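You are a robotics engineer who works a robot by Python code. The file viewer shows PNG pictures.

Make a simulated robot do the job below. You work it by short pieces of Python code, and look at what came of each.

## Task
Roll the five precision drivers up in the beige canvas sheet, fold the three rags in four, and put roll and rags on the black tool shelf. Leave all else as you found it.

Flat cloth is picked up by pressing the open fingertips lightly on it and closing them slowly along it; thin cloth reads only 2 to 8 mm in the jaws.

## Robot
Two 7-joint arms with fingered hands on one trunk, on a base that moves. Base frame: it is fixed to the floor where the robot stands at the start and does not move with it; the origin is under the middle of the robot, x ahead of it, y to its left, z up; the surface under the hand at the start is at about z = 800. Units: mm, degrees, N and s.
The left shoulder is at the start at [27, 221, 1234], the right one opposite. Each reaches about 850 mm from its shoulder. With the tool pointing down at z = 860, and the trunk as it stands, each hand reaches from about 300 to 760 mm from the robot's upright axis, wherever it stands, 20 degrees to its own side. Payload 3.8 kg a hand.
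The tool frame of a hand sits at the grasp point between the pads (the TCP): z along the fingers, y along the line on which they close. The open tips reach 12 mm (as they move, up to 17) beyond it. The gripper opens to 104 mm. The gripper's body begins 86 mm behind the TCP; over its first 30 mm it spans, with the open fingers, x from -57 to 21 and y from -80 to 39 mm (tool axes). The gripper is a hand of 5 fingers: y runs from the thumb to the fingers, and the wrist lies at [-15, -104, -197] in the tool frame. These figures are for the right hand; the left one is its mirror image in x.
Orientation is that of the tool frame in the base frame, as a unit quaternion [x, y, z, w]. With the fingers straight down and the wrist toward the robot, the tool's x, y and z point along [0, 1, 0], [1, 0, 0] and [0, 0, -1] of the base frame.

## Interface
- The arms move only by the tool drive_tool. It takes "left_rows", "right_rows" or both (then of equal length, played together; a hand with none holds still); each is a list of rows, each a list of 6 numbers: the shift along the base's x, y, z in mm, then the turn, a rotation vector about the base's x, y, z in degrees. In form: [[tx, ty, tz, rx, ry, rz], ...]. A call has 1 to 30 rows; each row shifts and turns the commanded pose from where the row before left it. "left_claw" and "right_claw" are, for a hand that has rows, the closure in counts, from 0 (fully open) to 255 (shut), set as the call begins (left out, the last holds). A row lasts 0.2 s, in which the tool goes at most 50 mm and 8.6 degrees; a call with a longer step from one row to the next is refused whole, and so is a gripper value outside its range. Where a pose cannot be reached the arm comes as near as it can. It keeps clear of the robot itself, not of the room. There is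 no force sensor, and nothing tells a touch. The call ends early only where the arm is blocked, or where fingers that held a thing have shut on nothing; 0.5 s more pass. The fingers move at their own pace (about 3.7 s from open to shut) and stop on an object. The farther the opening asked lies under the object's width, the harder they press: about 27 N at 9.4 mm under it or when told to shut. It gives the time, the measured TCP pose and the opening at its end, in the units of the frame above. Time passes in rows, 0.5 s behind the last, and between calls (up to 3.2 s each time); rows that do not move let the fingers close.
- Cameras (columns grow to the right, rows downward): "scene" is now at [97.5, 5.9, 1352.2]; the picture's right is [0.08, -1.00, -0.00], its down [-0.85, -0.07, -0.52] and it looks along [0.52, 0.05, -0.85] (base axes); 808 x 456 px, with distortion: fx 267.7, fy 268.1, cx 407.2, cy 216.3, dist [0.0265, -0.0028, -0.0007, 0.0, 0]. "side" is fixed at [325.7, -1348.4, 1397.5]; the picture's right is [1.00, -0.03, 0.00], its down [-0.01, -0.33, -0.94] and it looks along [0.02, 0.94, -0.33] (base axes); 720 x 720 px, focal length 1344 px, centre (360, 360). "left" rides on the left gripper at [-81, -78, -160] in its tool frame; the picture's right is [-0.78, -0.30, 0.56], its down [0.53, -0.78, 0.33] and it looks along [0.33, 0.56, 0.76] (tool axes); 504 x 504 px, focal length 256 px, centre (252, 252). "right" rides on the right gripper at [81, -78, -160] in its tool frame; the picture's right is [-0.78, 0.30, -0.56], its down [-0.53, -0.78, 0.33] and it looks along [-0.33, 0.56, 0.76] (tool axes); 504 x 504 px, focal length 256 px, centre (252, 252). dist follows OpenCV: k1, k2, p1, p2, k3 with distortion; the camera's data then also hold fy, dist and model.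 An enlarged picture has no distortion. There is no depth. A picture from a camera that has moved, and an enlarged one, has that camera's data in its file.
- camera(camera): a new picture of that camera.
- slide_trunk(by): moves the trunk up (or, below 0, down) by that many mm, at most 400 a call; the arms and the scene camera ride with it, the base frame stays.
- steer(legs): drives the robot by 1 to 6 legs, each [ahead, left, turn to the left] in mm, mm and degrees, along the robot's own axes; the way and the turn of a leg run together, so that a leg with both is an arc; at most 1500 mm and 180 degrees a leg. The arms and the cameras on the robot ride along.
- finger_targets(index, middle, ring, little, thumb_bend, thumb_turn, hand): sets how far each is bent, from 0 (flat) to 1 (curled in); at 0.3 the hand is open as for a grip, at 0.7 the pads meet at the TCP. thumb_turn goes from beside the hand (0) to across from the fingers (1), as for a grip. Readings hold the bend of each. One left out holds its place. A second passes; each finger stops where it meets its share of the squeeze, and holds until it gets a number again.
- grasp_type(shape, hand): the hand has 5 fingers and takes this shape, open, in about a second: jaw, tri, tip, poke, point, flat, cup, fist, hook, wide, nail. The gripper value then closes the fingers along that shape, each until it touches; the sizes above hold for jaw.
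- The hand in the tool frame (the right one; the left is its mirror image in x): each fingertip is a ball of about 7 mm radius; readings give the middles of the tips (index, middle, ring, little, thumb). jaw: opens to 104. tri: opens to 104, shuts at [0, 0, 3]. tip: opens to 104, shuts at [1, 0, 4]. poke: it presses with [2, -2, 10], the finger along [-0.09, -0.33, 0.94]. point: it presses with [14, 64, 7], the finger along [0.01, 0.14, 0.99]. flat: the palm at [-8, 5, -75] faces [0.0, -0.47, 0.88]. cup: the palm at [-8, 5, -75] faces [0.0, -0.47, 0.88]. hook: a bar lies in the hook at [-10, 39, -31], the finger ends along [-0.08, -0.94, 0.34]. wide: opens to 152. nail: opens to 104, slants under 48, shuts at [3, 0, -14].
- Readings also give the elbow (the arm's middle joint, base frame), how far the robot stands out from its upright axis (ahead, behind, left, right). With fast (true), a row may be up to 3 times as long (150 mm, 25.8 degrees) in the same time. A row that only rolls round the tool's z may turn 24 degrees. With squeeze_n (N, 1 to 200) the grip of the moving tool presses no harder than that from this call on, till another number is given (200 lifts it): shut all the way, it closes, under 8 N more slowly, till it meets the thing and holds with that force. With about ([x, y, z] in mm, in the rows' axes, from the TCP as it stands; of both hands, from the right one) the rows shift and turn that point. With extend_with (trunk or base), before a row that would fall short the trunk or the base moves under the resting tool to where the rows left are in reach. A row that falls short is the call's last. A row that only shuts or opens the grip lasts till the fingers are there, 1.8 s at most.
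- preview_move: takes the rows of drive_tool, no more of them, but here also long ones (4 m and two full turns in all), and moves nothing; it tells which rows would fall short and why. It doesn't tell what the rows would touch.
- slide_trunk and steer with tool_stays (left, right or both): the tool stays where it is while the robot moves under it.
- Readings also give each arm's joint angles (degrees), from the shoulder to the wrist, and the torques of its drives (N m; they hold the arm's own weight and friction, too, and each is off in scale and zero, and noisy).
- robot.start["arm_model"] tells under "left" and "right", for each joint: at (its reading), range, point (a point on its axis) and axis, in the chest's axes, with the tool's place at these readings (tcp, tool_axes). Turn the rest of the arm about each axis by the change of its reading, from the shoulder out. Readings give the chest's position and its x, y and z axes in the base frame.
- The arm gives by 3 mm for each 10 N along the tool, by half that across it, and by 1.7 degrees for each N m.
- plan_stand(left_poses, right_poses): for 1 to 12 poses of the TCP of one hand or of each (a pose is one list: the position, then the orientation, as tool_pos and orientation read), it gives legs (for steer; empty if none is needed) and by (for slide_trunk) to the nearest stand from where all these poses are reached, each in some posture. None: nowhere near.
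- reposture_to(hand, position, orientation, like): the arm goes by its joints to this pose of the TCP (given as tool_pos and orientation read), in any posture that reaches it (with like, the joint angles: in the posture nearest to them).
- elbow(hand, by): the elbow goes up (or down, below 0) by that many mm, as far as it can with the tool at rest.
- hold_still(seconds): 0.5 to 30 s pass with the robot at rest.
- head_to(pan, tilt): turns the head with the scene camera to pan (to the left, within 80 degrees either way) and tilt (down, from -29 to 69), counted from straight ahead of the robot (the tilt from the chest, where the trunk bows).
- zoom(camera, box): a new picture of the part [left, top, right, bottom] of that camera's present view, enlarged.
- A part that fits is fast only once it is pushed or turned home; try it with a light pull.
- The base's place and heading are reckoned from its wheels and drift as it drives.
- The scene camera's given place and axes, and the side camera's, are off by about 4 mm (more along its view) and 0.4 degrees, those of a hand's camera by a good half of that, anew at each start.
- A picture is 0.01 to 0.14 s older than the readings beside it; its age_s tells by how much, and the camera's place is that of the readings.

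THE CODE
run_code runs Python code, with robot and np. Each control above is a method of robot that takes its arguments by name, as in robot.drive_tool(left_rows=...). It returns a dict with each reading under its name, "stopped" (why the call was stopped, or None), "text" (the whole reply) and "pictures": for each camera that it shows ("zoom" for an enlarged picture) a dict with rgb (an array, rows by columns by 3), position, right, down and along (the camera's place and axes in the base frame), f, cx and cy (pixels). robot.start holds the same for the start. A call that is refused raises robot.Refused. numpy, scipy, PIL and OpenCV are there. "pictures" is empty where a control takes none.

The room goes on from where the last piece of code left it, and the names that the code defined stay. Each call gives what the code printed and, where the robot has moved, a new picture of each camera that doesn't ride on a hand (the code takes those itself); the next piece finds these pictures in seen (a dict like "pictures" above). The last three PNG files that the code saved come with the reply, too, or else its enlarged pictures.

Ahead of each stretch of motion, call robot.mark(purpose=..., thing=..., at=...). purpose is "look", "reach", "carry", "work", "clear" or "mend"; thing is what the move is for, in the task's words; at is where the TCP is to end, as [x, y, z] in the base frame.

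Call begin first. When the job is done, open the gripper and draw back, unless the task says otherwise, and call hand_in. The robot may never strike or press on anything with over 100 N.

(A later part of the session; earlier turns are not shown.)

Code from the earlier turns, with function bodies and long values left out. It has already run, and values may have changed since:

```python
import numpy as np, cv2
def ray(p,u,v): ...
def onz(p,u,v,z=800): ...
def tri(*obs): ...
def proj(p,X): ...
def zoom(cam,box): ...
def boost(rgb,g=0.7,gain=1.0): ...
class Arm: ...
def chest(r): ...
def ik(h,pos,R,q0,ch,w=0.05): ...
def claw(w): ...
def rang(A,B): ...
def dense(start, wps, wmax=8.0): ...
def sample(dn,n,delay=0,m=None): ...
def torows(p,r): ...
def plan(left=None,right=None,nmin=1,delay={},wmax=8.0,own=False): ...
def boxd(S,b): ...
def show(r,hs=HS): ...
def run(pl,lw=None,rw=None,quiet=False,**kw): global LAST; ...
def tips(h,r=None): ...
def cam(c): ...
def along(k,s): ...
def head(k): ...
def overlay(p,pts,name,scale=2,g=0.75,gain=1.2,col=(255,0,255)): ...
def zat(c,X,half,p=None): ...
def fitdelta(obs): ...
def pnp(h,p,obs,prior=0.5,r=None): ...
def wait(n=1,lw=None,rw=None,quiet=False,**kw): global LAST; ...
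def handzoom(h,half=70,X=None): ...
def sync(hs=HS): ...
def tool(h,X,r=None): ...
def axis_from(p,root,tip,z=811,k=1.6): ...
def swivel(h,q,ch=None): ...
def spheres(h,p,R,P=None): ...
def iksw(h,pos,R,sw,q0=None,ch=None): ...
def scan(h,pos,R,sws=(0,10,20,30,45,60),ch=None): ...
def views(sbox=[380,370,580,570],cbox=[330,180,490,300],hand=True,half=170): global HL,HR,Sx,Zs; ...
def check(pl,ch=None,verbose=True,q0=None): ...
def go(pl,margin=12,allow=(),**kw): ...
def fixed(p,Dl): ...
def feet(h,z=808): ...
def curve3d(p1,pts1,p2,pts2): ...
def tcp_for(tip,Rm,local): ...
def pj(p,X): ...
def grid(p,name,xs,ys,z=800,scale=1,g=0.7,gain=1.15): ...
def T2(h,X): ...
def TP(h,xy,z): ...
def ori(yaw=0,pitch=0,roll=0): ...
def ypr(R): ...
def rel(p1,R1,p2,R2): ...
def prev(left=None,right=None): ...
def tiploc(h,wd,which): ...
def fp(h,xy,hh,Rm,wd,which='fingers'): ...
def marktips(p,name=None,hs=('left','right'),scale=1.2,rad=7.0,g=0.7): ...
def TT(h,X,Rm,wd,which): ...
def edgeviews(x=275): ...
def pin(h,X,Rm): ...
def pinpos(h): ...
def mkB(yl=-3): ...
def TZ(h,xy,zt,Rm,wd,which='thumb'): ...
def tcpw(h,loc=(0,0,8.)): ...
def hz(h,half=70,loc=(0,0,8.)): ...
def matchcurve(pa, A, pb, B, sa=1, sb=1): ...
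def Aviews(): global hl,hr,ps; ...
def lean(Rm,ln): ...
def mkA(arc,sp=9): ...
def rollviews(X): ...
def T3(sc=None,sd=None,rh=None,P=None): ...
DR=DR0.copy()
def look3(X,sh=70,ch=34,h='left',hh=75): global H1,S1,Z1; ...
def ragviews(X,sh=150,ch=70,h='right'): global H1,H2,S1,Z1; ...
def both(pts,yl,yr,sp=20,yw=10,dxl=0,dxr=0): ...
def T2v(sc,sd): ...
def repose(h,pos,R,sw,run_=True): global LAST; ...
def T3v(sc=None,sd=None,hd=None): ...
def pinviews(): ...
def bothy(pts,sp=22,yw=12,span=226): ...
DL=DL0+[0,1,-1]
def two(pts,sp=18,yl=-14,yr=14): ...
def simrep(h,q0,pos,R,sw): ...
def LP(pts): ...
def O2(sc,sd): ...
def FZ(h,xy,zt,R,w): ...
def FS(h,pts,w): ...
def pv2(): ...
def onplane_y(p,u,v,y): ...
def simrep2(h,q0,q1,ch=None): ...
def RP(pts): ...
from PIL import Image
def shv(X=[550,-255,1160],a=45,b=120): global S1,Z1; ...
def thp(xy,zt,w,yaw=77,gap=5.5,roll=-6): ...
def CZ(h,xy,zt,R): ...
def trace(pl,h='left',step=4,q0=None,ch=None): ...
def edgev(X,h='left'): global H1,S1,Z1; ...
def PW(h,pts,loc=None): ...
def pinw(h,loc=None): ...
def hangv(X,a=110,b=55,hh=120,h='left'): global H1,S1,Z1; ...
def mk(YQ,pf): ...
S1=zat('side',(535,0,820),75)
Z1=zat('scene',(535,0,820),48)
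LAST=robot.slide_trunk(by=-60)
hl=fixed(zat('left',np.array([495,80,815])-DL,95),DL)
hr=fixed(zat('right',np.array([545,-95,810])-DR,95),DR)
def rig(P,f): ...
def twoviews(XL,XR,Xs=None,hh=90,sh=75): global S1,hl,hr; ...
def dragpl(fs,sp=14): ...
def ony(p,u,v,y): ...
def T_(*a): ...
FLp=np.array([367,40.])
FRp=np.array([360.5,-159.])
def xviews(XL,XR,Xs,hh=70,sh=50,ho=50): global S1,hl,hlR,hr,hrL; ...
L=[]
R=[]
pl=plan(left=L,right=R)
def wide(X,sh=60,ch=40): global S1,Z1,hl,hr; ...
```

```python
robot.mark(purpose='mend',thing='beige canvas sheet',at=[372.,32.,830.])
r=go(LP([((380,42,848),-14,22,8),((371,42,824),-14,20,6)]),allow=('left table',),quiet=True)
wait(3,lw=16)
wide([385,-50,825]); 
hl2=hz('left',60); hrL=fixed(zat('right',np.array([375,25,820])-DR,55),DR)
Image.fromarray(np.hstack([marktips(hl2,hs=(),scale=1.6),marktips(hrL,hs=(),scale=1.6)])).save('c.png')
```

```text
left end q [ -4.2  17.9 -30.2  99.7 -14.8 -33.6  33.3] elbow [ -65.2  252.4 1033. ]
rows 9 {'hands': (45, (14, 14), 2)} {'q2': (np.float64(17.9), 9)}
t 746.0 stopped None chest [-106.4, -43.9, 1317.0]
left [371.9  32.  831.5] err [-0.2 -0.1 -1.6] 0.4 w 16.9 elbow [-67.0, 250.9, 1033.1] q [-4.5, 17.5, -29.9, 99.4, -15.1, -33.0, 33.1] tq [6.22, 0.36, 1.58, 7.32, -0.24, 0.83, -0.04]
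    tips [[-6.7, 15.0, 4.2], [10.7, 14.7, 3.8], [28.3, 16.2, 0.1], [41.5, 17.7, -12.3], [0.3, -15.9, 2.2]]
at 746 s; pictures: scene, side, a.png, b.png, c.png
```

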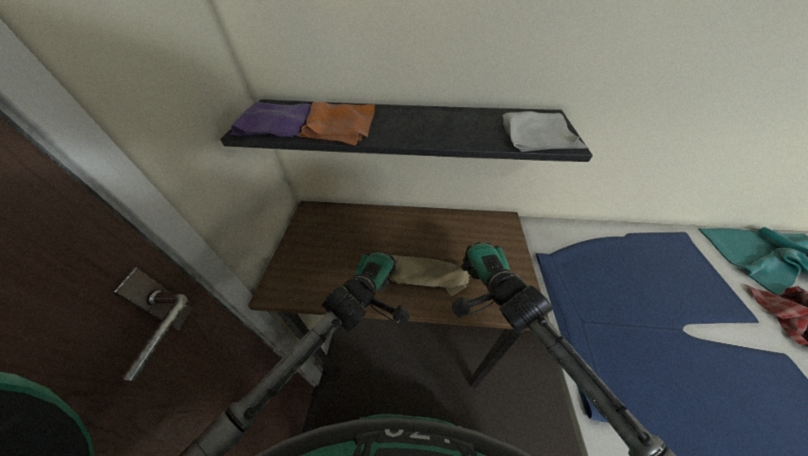

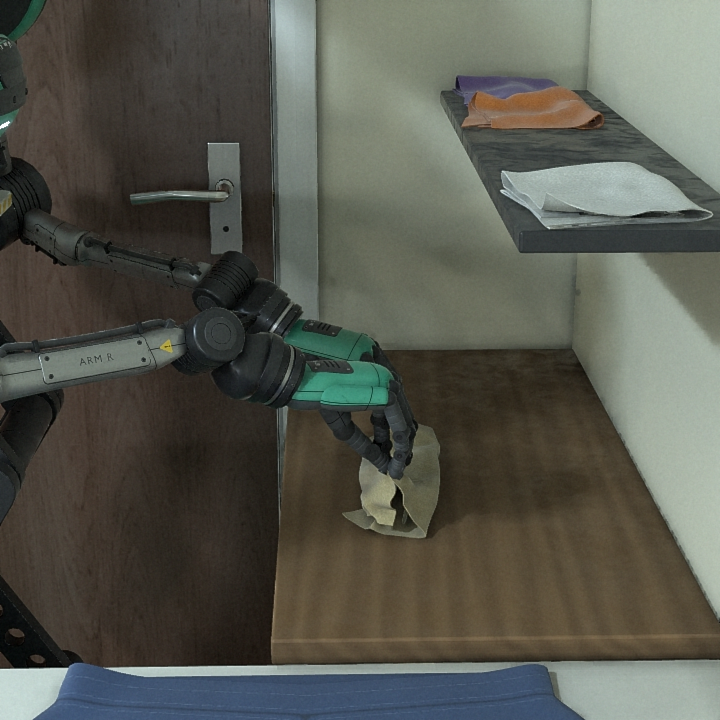

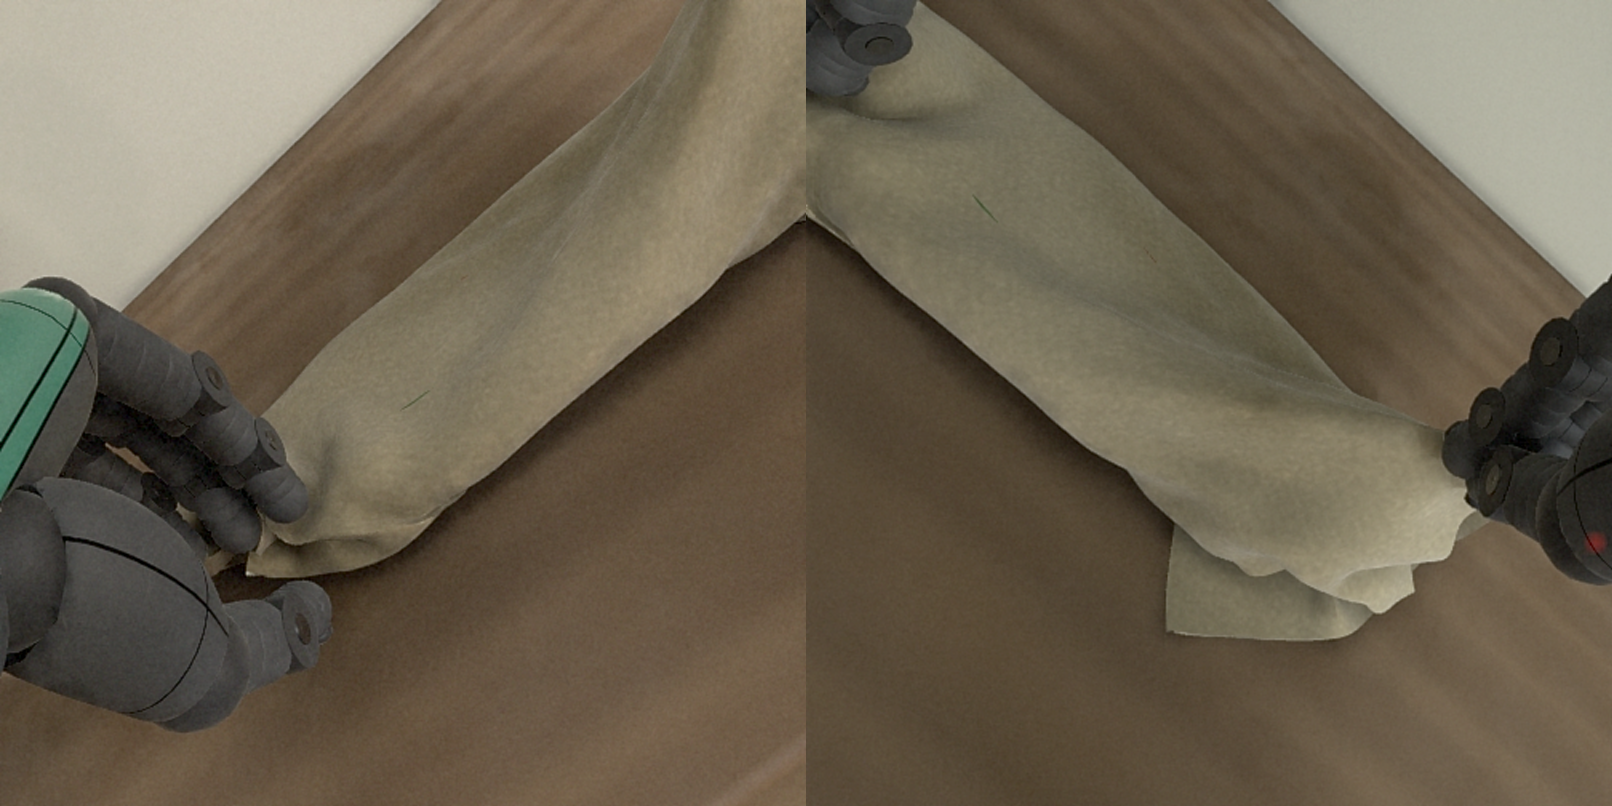

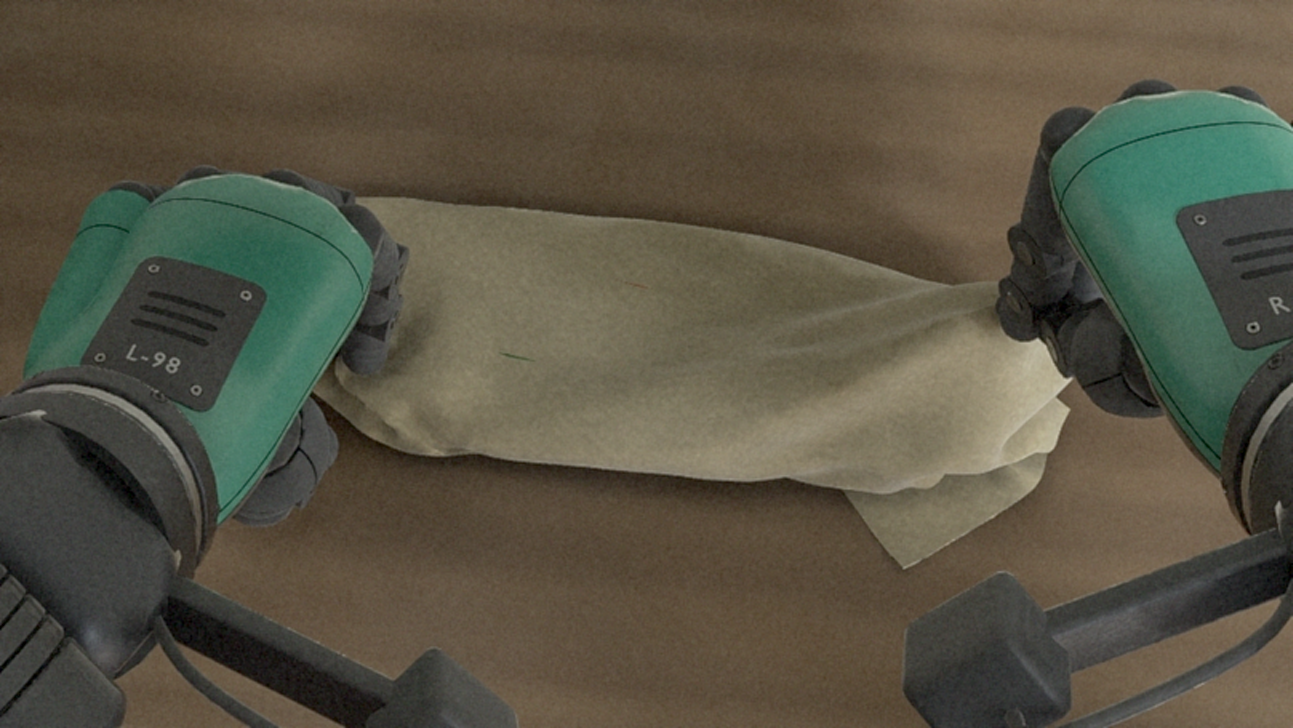

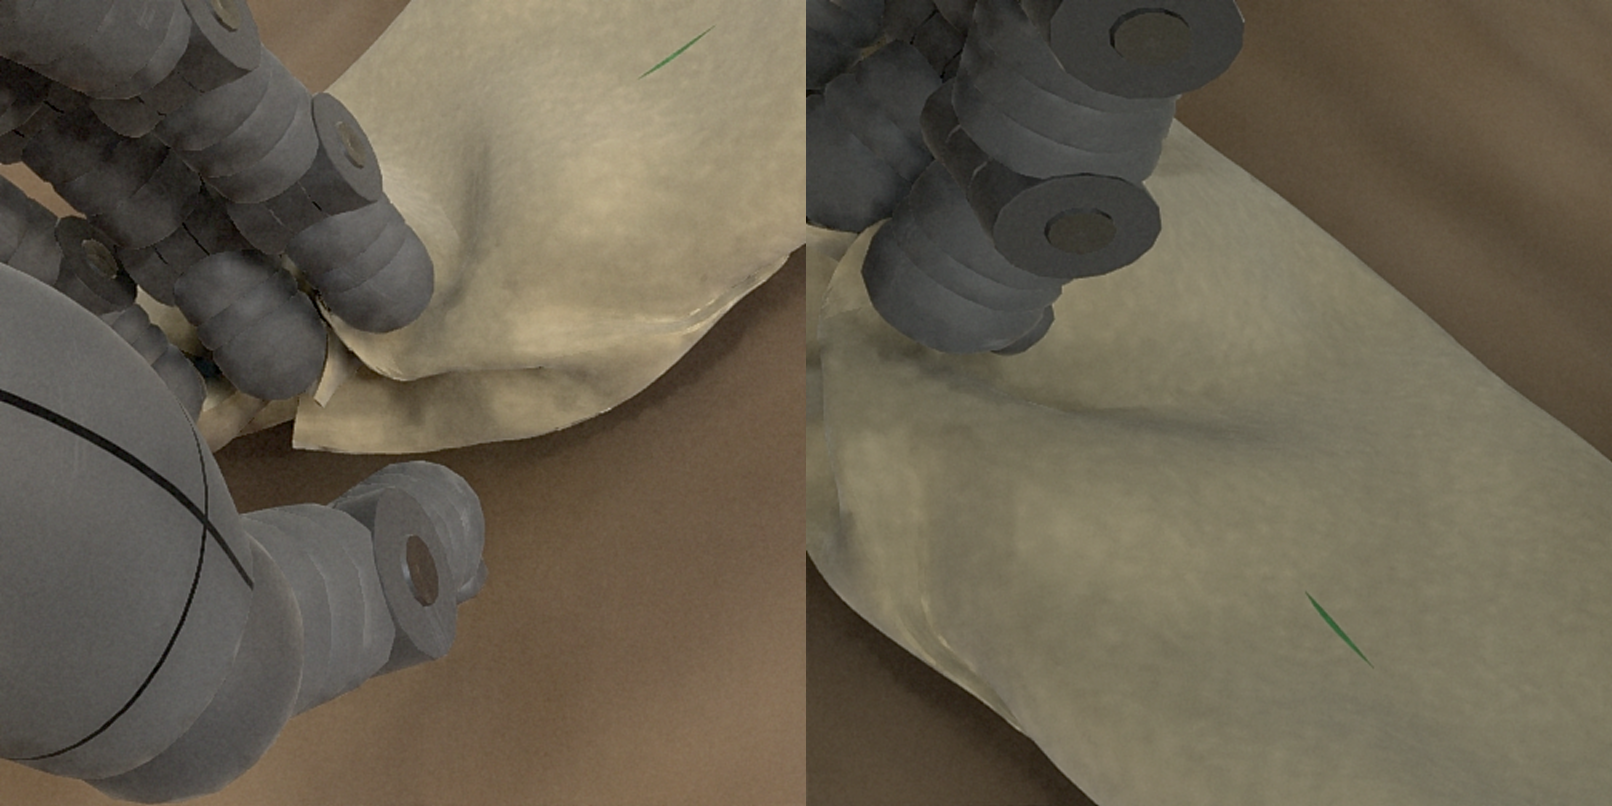

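```python
r=go(LP([((369,44,838),-14,20,7),((366,50,868),-16,20,12)]),allow=('left table',),quiet=True)
hl2=fixed(zat('left',np.array([385,45,812])-DL,60),DL); hrL=fixed(zat('right',np.array([385,40,815])-DR,50),DR)
Image.fromarray(np.hstack([marktips(hl2,hs=(),scale=1.6),marktips(hrL,hs=(),scale=1.6)])).save('c.png')
Z1=zat('scene',[390,-40,815],40); marktips(Z1,'b.png',hs=(),scale=1.6)
```

```text
left end q [ -4.   23.5 -30.3 109.   -7.5 -39.5  30.3] elbow [ -63.5  280.1 1041.8]
rows 6 {'hands': (48, (14, 14), 2)} {'q2': (np.float64(17.6), 0)}
at 748 s; pictures: scene, side, c.png, b.png
```

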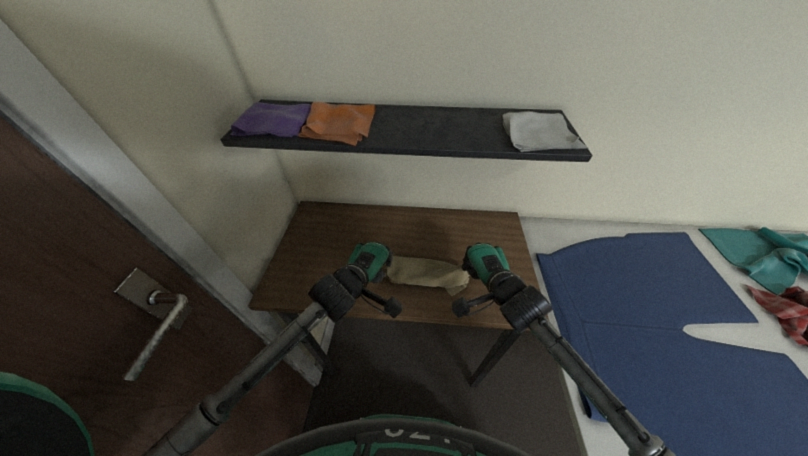

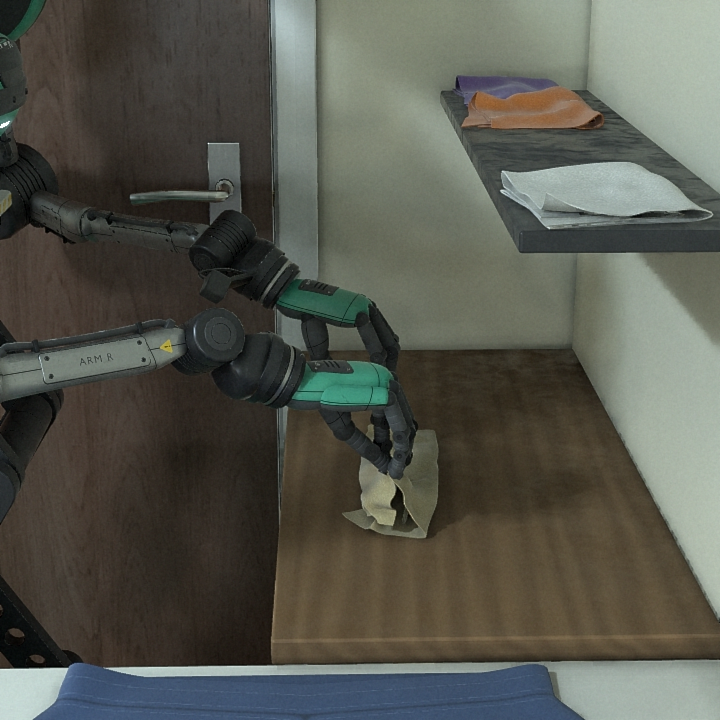

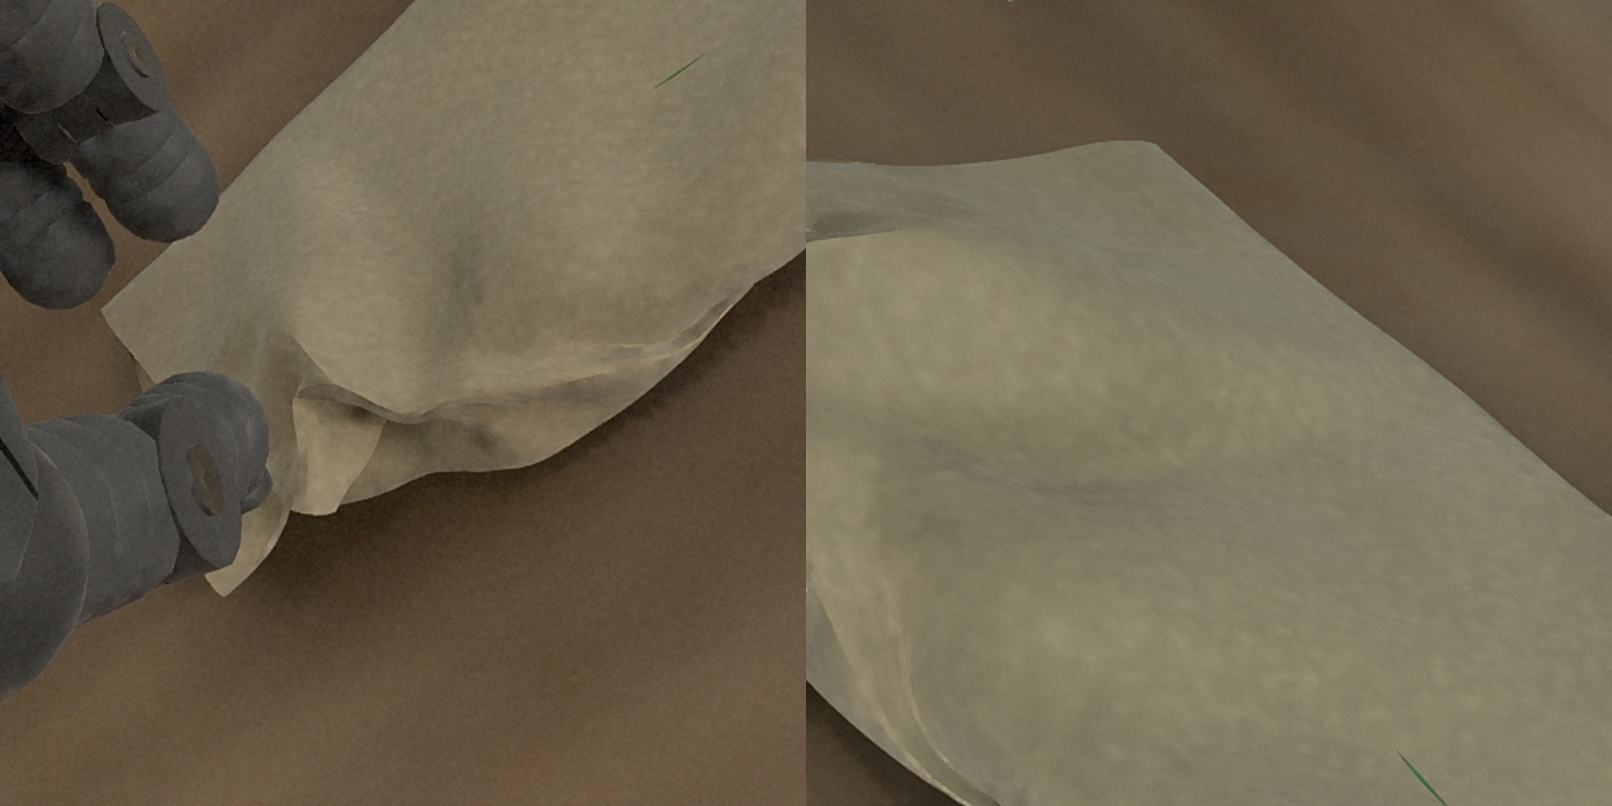

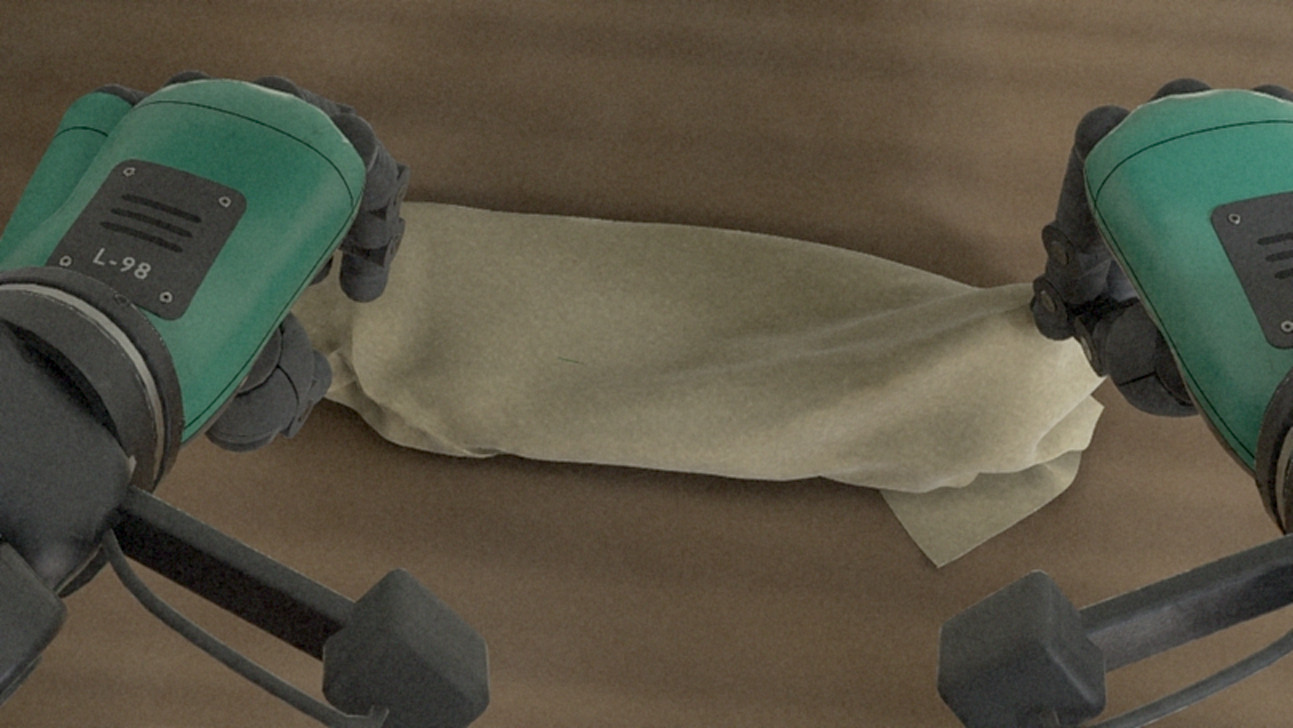

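```python
print(tri((hl2,410/1.6,418/1.6),(Z1,372/1.6,390/1.6)), tri((hl2,296/1.6,338/1.6),(Z1,352/1.6,335/1.6)))
print('green',tri((hl2,680/1.6,70/1.6),(Z1,570/1.6,360/1.6),(hrL,(1425-806)/1.6,783/1.6)))
RL=ori(-14,12)
robot.mark(purpose='reach',thing='beige canvas sheet',at=[378.,30.,828.])
r=go(LP([((374,42,846),-14,15,9),((376,39,822),-14,12,6)]),lw=30,allow=('left table',))
hl2=hz('left',60); hrL=fixed(zat('right',np.array([375,25,820])-DR,55),DR)
Image.fromarray(np.hstack([marktips(hl2,hs=(),scale=1.6),marktips(hrL,hs=(),scale=1.6)])).save('c.png')
print(tips('left')+DL)
```

```text
(array([365.1,  39.7, 831.6]), [1.8, 1.8]) (array([375.8,  44.9, 843.5]), [0.5, 0.5])
green (array([394.9, -16.3, 812.7]), [2.2, 3.3, 2.6])
left end q [  2.6  18.9 -33.5  98.2  -5.6 -44.1  30. ] elbow [ -32.8  256.1 1036.2]
rows 8 {'hands': (39, (14, 14), 6)} {'q2': (np.float64(18.9), 8)}
t 749.9 stopped None chest [-106.3, -44.0, 1317.3]
left [377.4  28.4 829.5] err [-0.2 -0.6 -1.6] 0.2 w 30.1 elbow [-33.9, 254.0, 1036.1] q [2.4, 18.5, -33.4, 98.0, -6.0, -43.9, 29.8] tq [7.08, -0.13, 2.4, 7.3, -0.34, 0.84, 0.0]
    tips [[-5.6, 22.0, 4.2], [10.6, 21.7, 4.2], [28.7, 23.3, -0.2], [42.1, 24.8, -12.6], [-1.1, -22.9, 2.8]]
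[[396.3  27.5 825. ]
 [399.9  43.3 825. ]
 [404.9  60.7 829.7]
 [407.1  74.  842.1]
 [354.5  42.6 817. ]]
at 751 s; pictures: scene, side, c.png
```

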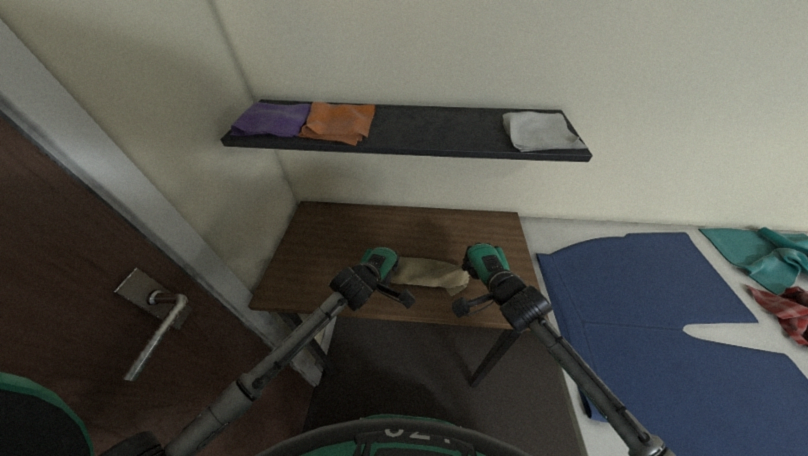

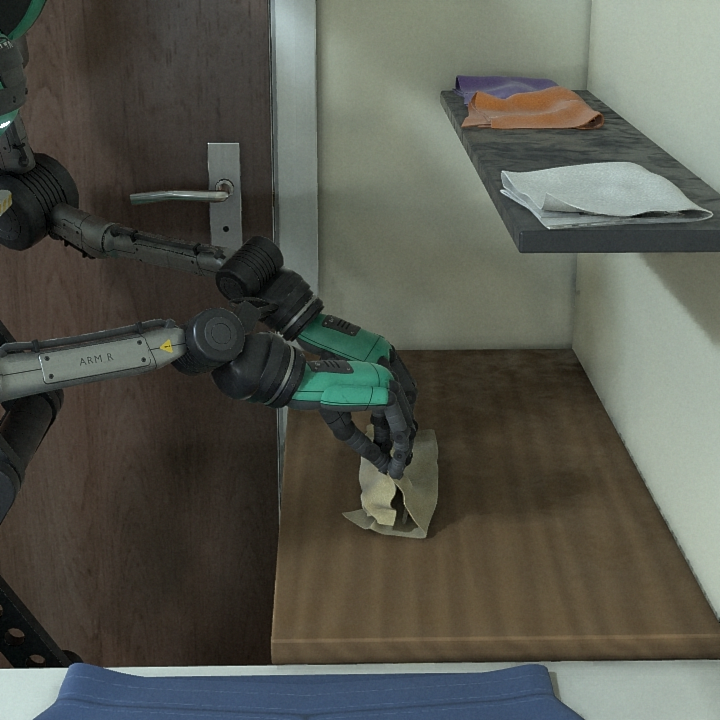

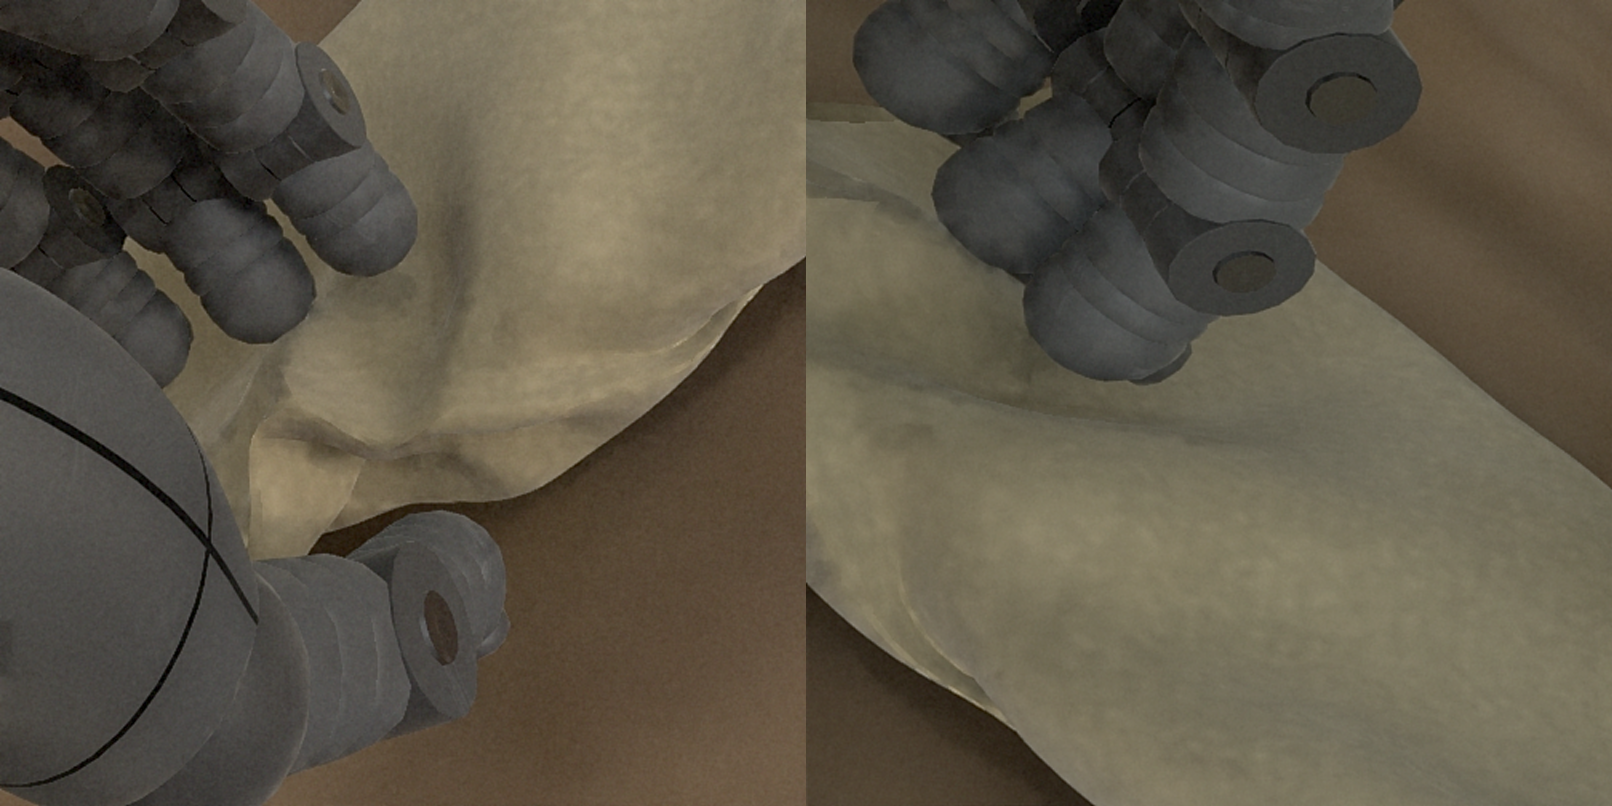

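```python
r=go(LP([((377,39,820),-14,12,0.6)]),lw=0,squeeze_n=15,allow=('left table',))
if LAST['left_grip_width']>4: wait(1,lw=0,squeeze_n=15)
robot.mark(purpose='work',thing='beige canvas sheet',at=[415.,-163.,885.])
r=go(two([((382,40,838),(386,-161,872),18,6),((398,42,868),(396,-161,876),20,8)]),allow=('left table','right table'))
wide([395,-58,830])
```

```text
left end q [  2.6  18.6 -33.3  97.6  -5.6 -43.7  29.8] elbow [ -32.5  254.5 1035.9]
rows 5 {'hands': (39, (14, 14), 0)} {'q2': (np.float64(18.6), 5)}
t 757.5 stopped None chest [-106.4, -44.0, 1317.3]
left [378.5  28.3 828.4] err [-0.1 -0.7 -0.7] 0.2 w 0.0 elbow [-32.8, 254.0, 1036.1] q [2.5, 18.4, -33.4, 97.5, -6.0, -43.6, 29.8] tq [7.37, 0.06, 2.16, 7.11, -0.27, 0.72, -0.06]
    tips [[-3.1, 3.6, 3.9], [11.2, 0.4, 5.7], [27.8, -1.2, 0.3], [42.0, 1.9, -12.1], [0.9, -9.1, 4.0]]
left end q [  1.5  19.7 -31.1 103.1  -8.3 -40.5  30.9] elbow [ -37.1  261.3 1037.3]
right end q [  0.5  27.1 -28.7 106.4  -1.5 -39.2  30.2] elbow [ -42.4 -385.6 1050.5]
rows 9 {'hands': (40, (14, 14), 1)} {'q2': (np.float64(18.5), 0)}
t 759.7 stopped None chest [-106.3, -43.9, 1317.3]
left [398.4  31.4 875.5] err [-0.7 -0.7 -1.6] 0.4 w 0.0 elbow [-38.1, 260.0, 1037.0] q [1.4, 19.4, -31.1, 103.0, -8.9, -40.6, 30.7] tq [7.94, 0.14, 2.5, 7.11, -0.41, 0.92, -0.01]
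    tips [[-3.1, 3.6, 3.9], [11.2, 0.4, 5.7], [27.8, -1.2, 0.3], [42.0, 1.9, -12.1], [0.9, -9.1, 4.0]]
right [ 397.8 -163.7  884.6] err [-0.3  0.4 -1. ] 0.2 w 0.0 elbow [-42.2, -385.1, 1050.0] q [0.5, 27.1, -28.9, 106.3, -1.7, -39.5, 30.3] tq [8.37, 1.64, 4.64, 7.42, -0.16, 1.0, 0.02]
    tips [[8.7, -1.9, 3.3], [-11.6, 2.7, 4.9], [-27.2, -1.1, 0.5], [-43.5, 2.9, -12.5], [-0.8, -3.4, 3.5]]
at 760 s; pictures: scene, side, a.png, b.png, c.png
```

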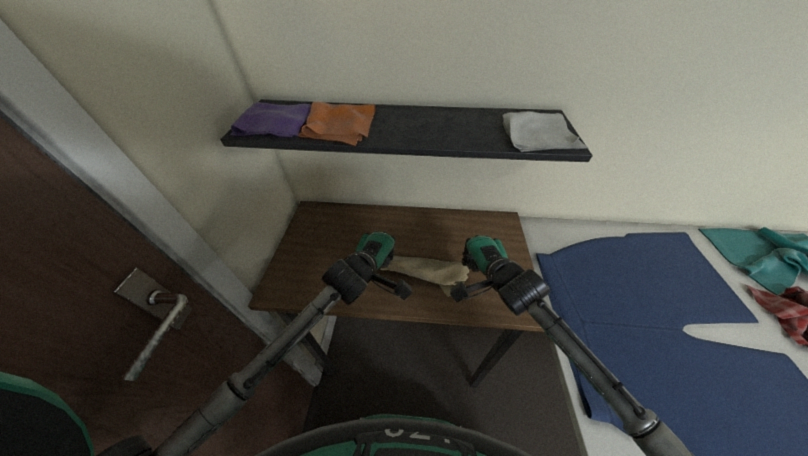

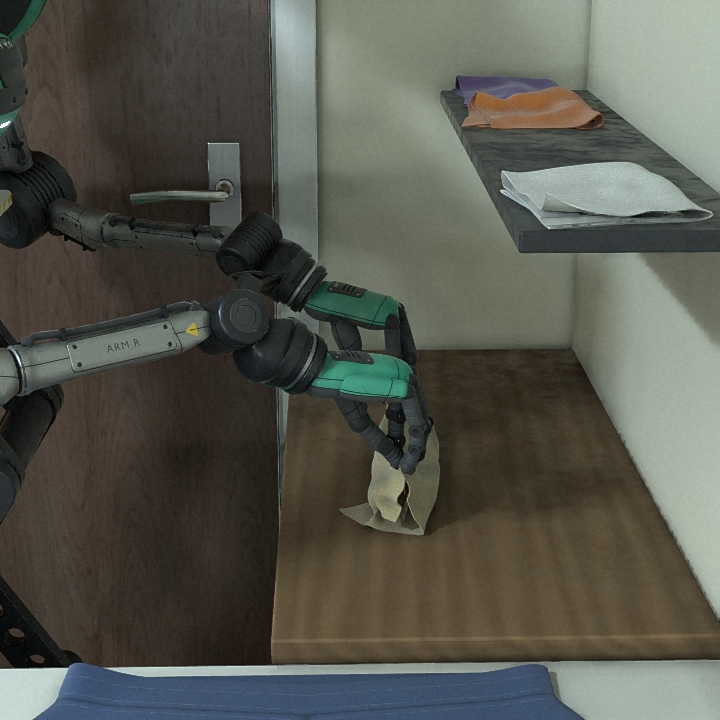

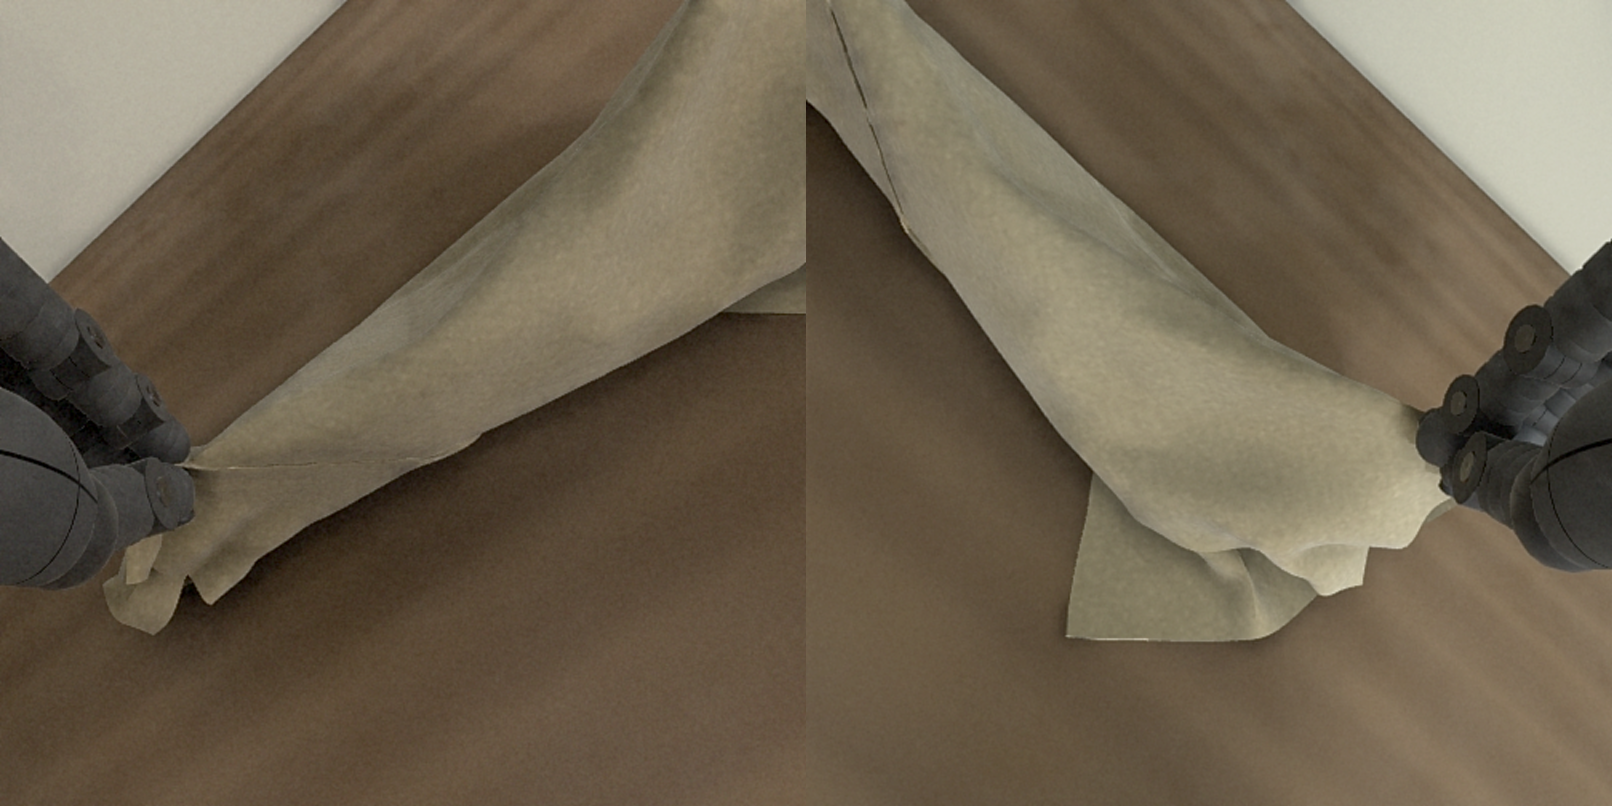

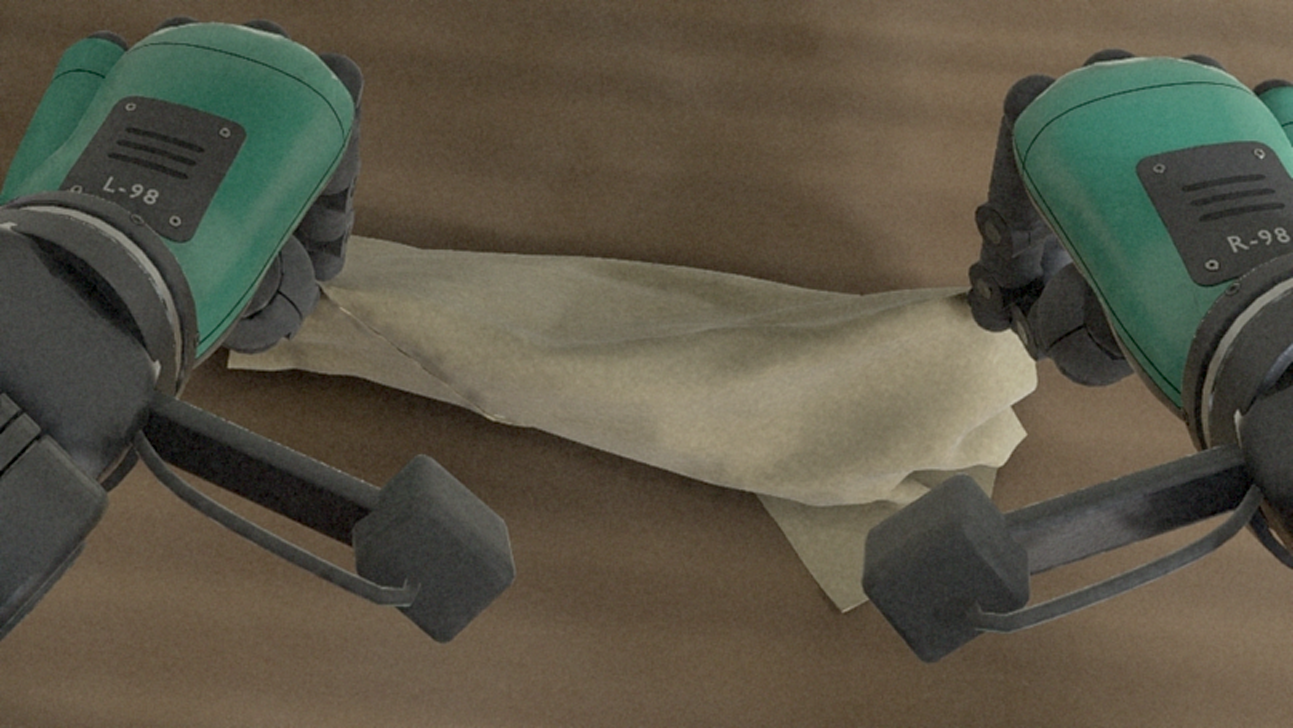

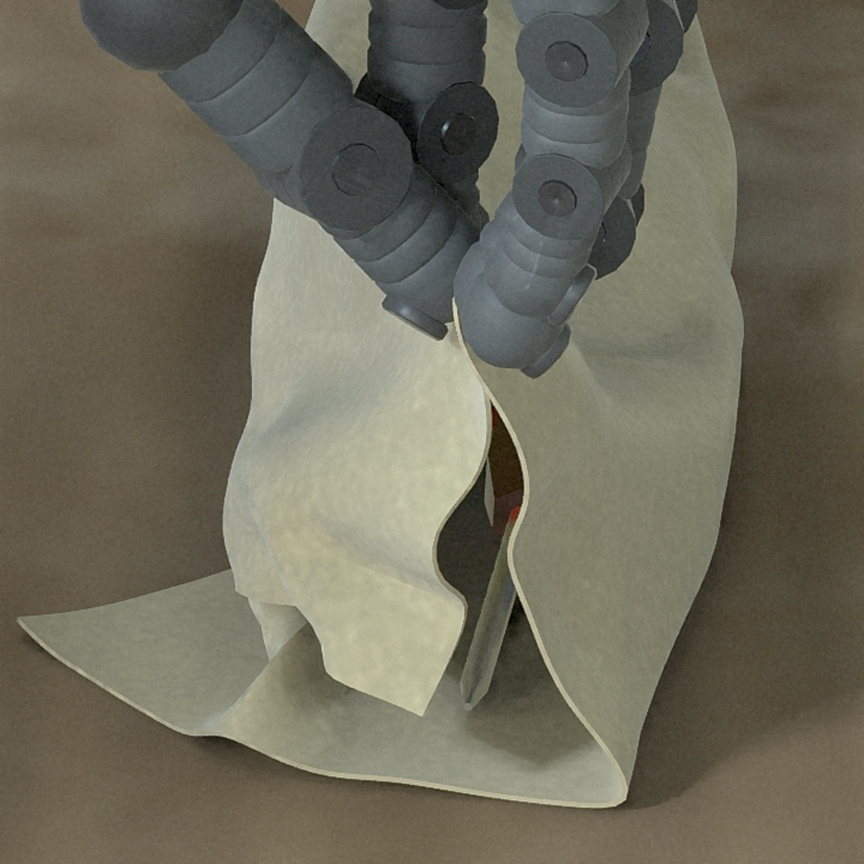

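```python
robot.mark(purpose='work',thing='beige canvas sheet',at=[450.,-163.,875.])
r=go(two([((422,42,868),(420,-161,876),20,8),((450,42,862),(448,-161,868),19,8)]),allow=('left table','right table'),quiet=True)
wide([420,-58,825])
```

```text
left end q [ 11.4  17.2 -32.3  91.6  -3.  -39.1  28.2] elbow [  10.6  248.2 1042.7]
right end q [ 10.9  24.5 -31.3  94.6   3.8 -37.8  27.2] elbow [   5.6 -372.3 1053.5]
rows 8 {'hands': (40, (14, 14), 8), 'left lever': (39, 16, 8)} {'q2': (np.float64(17.2), 8)}
at 762 s; pictures: scene, side, a.png, b.png, c.png
```

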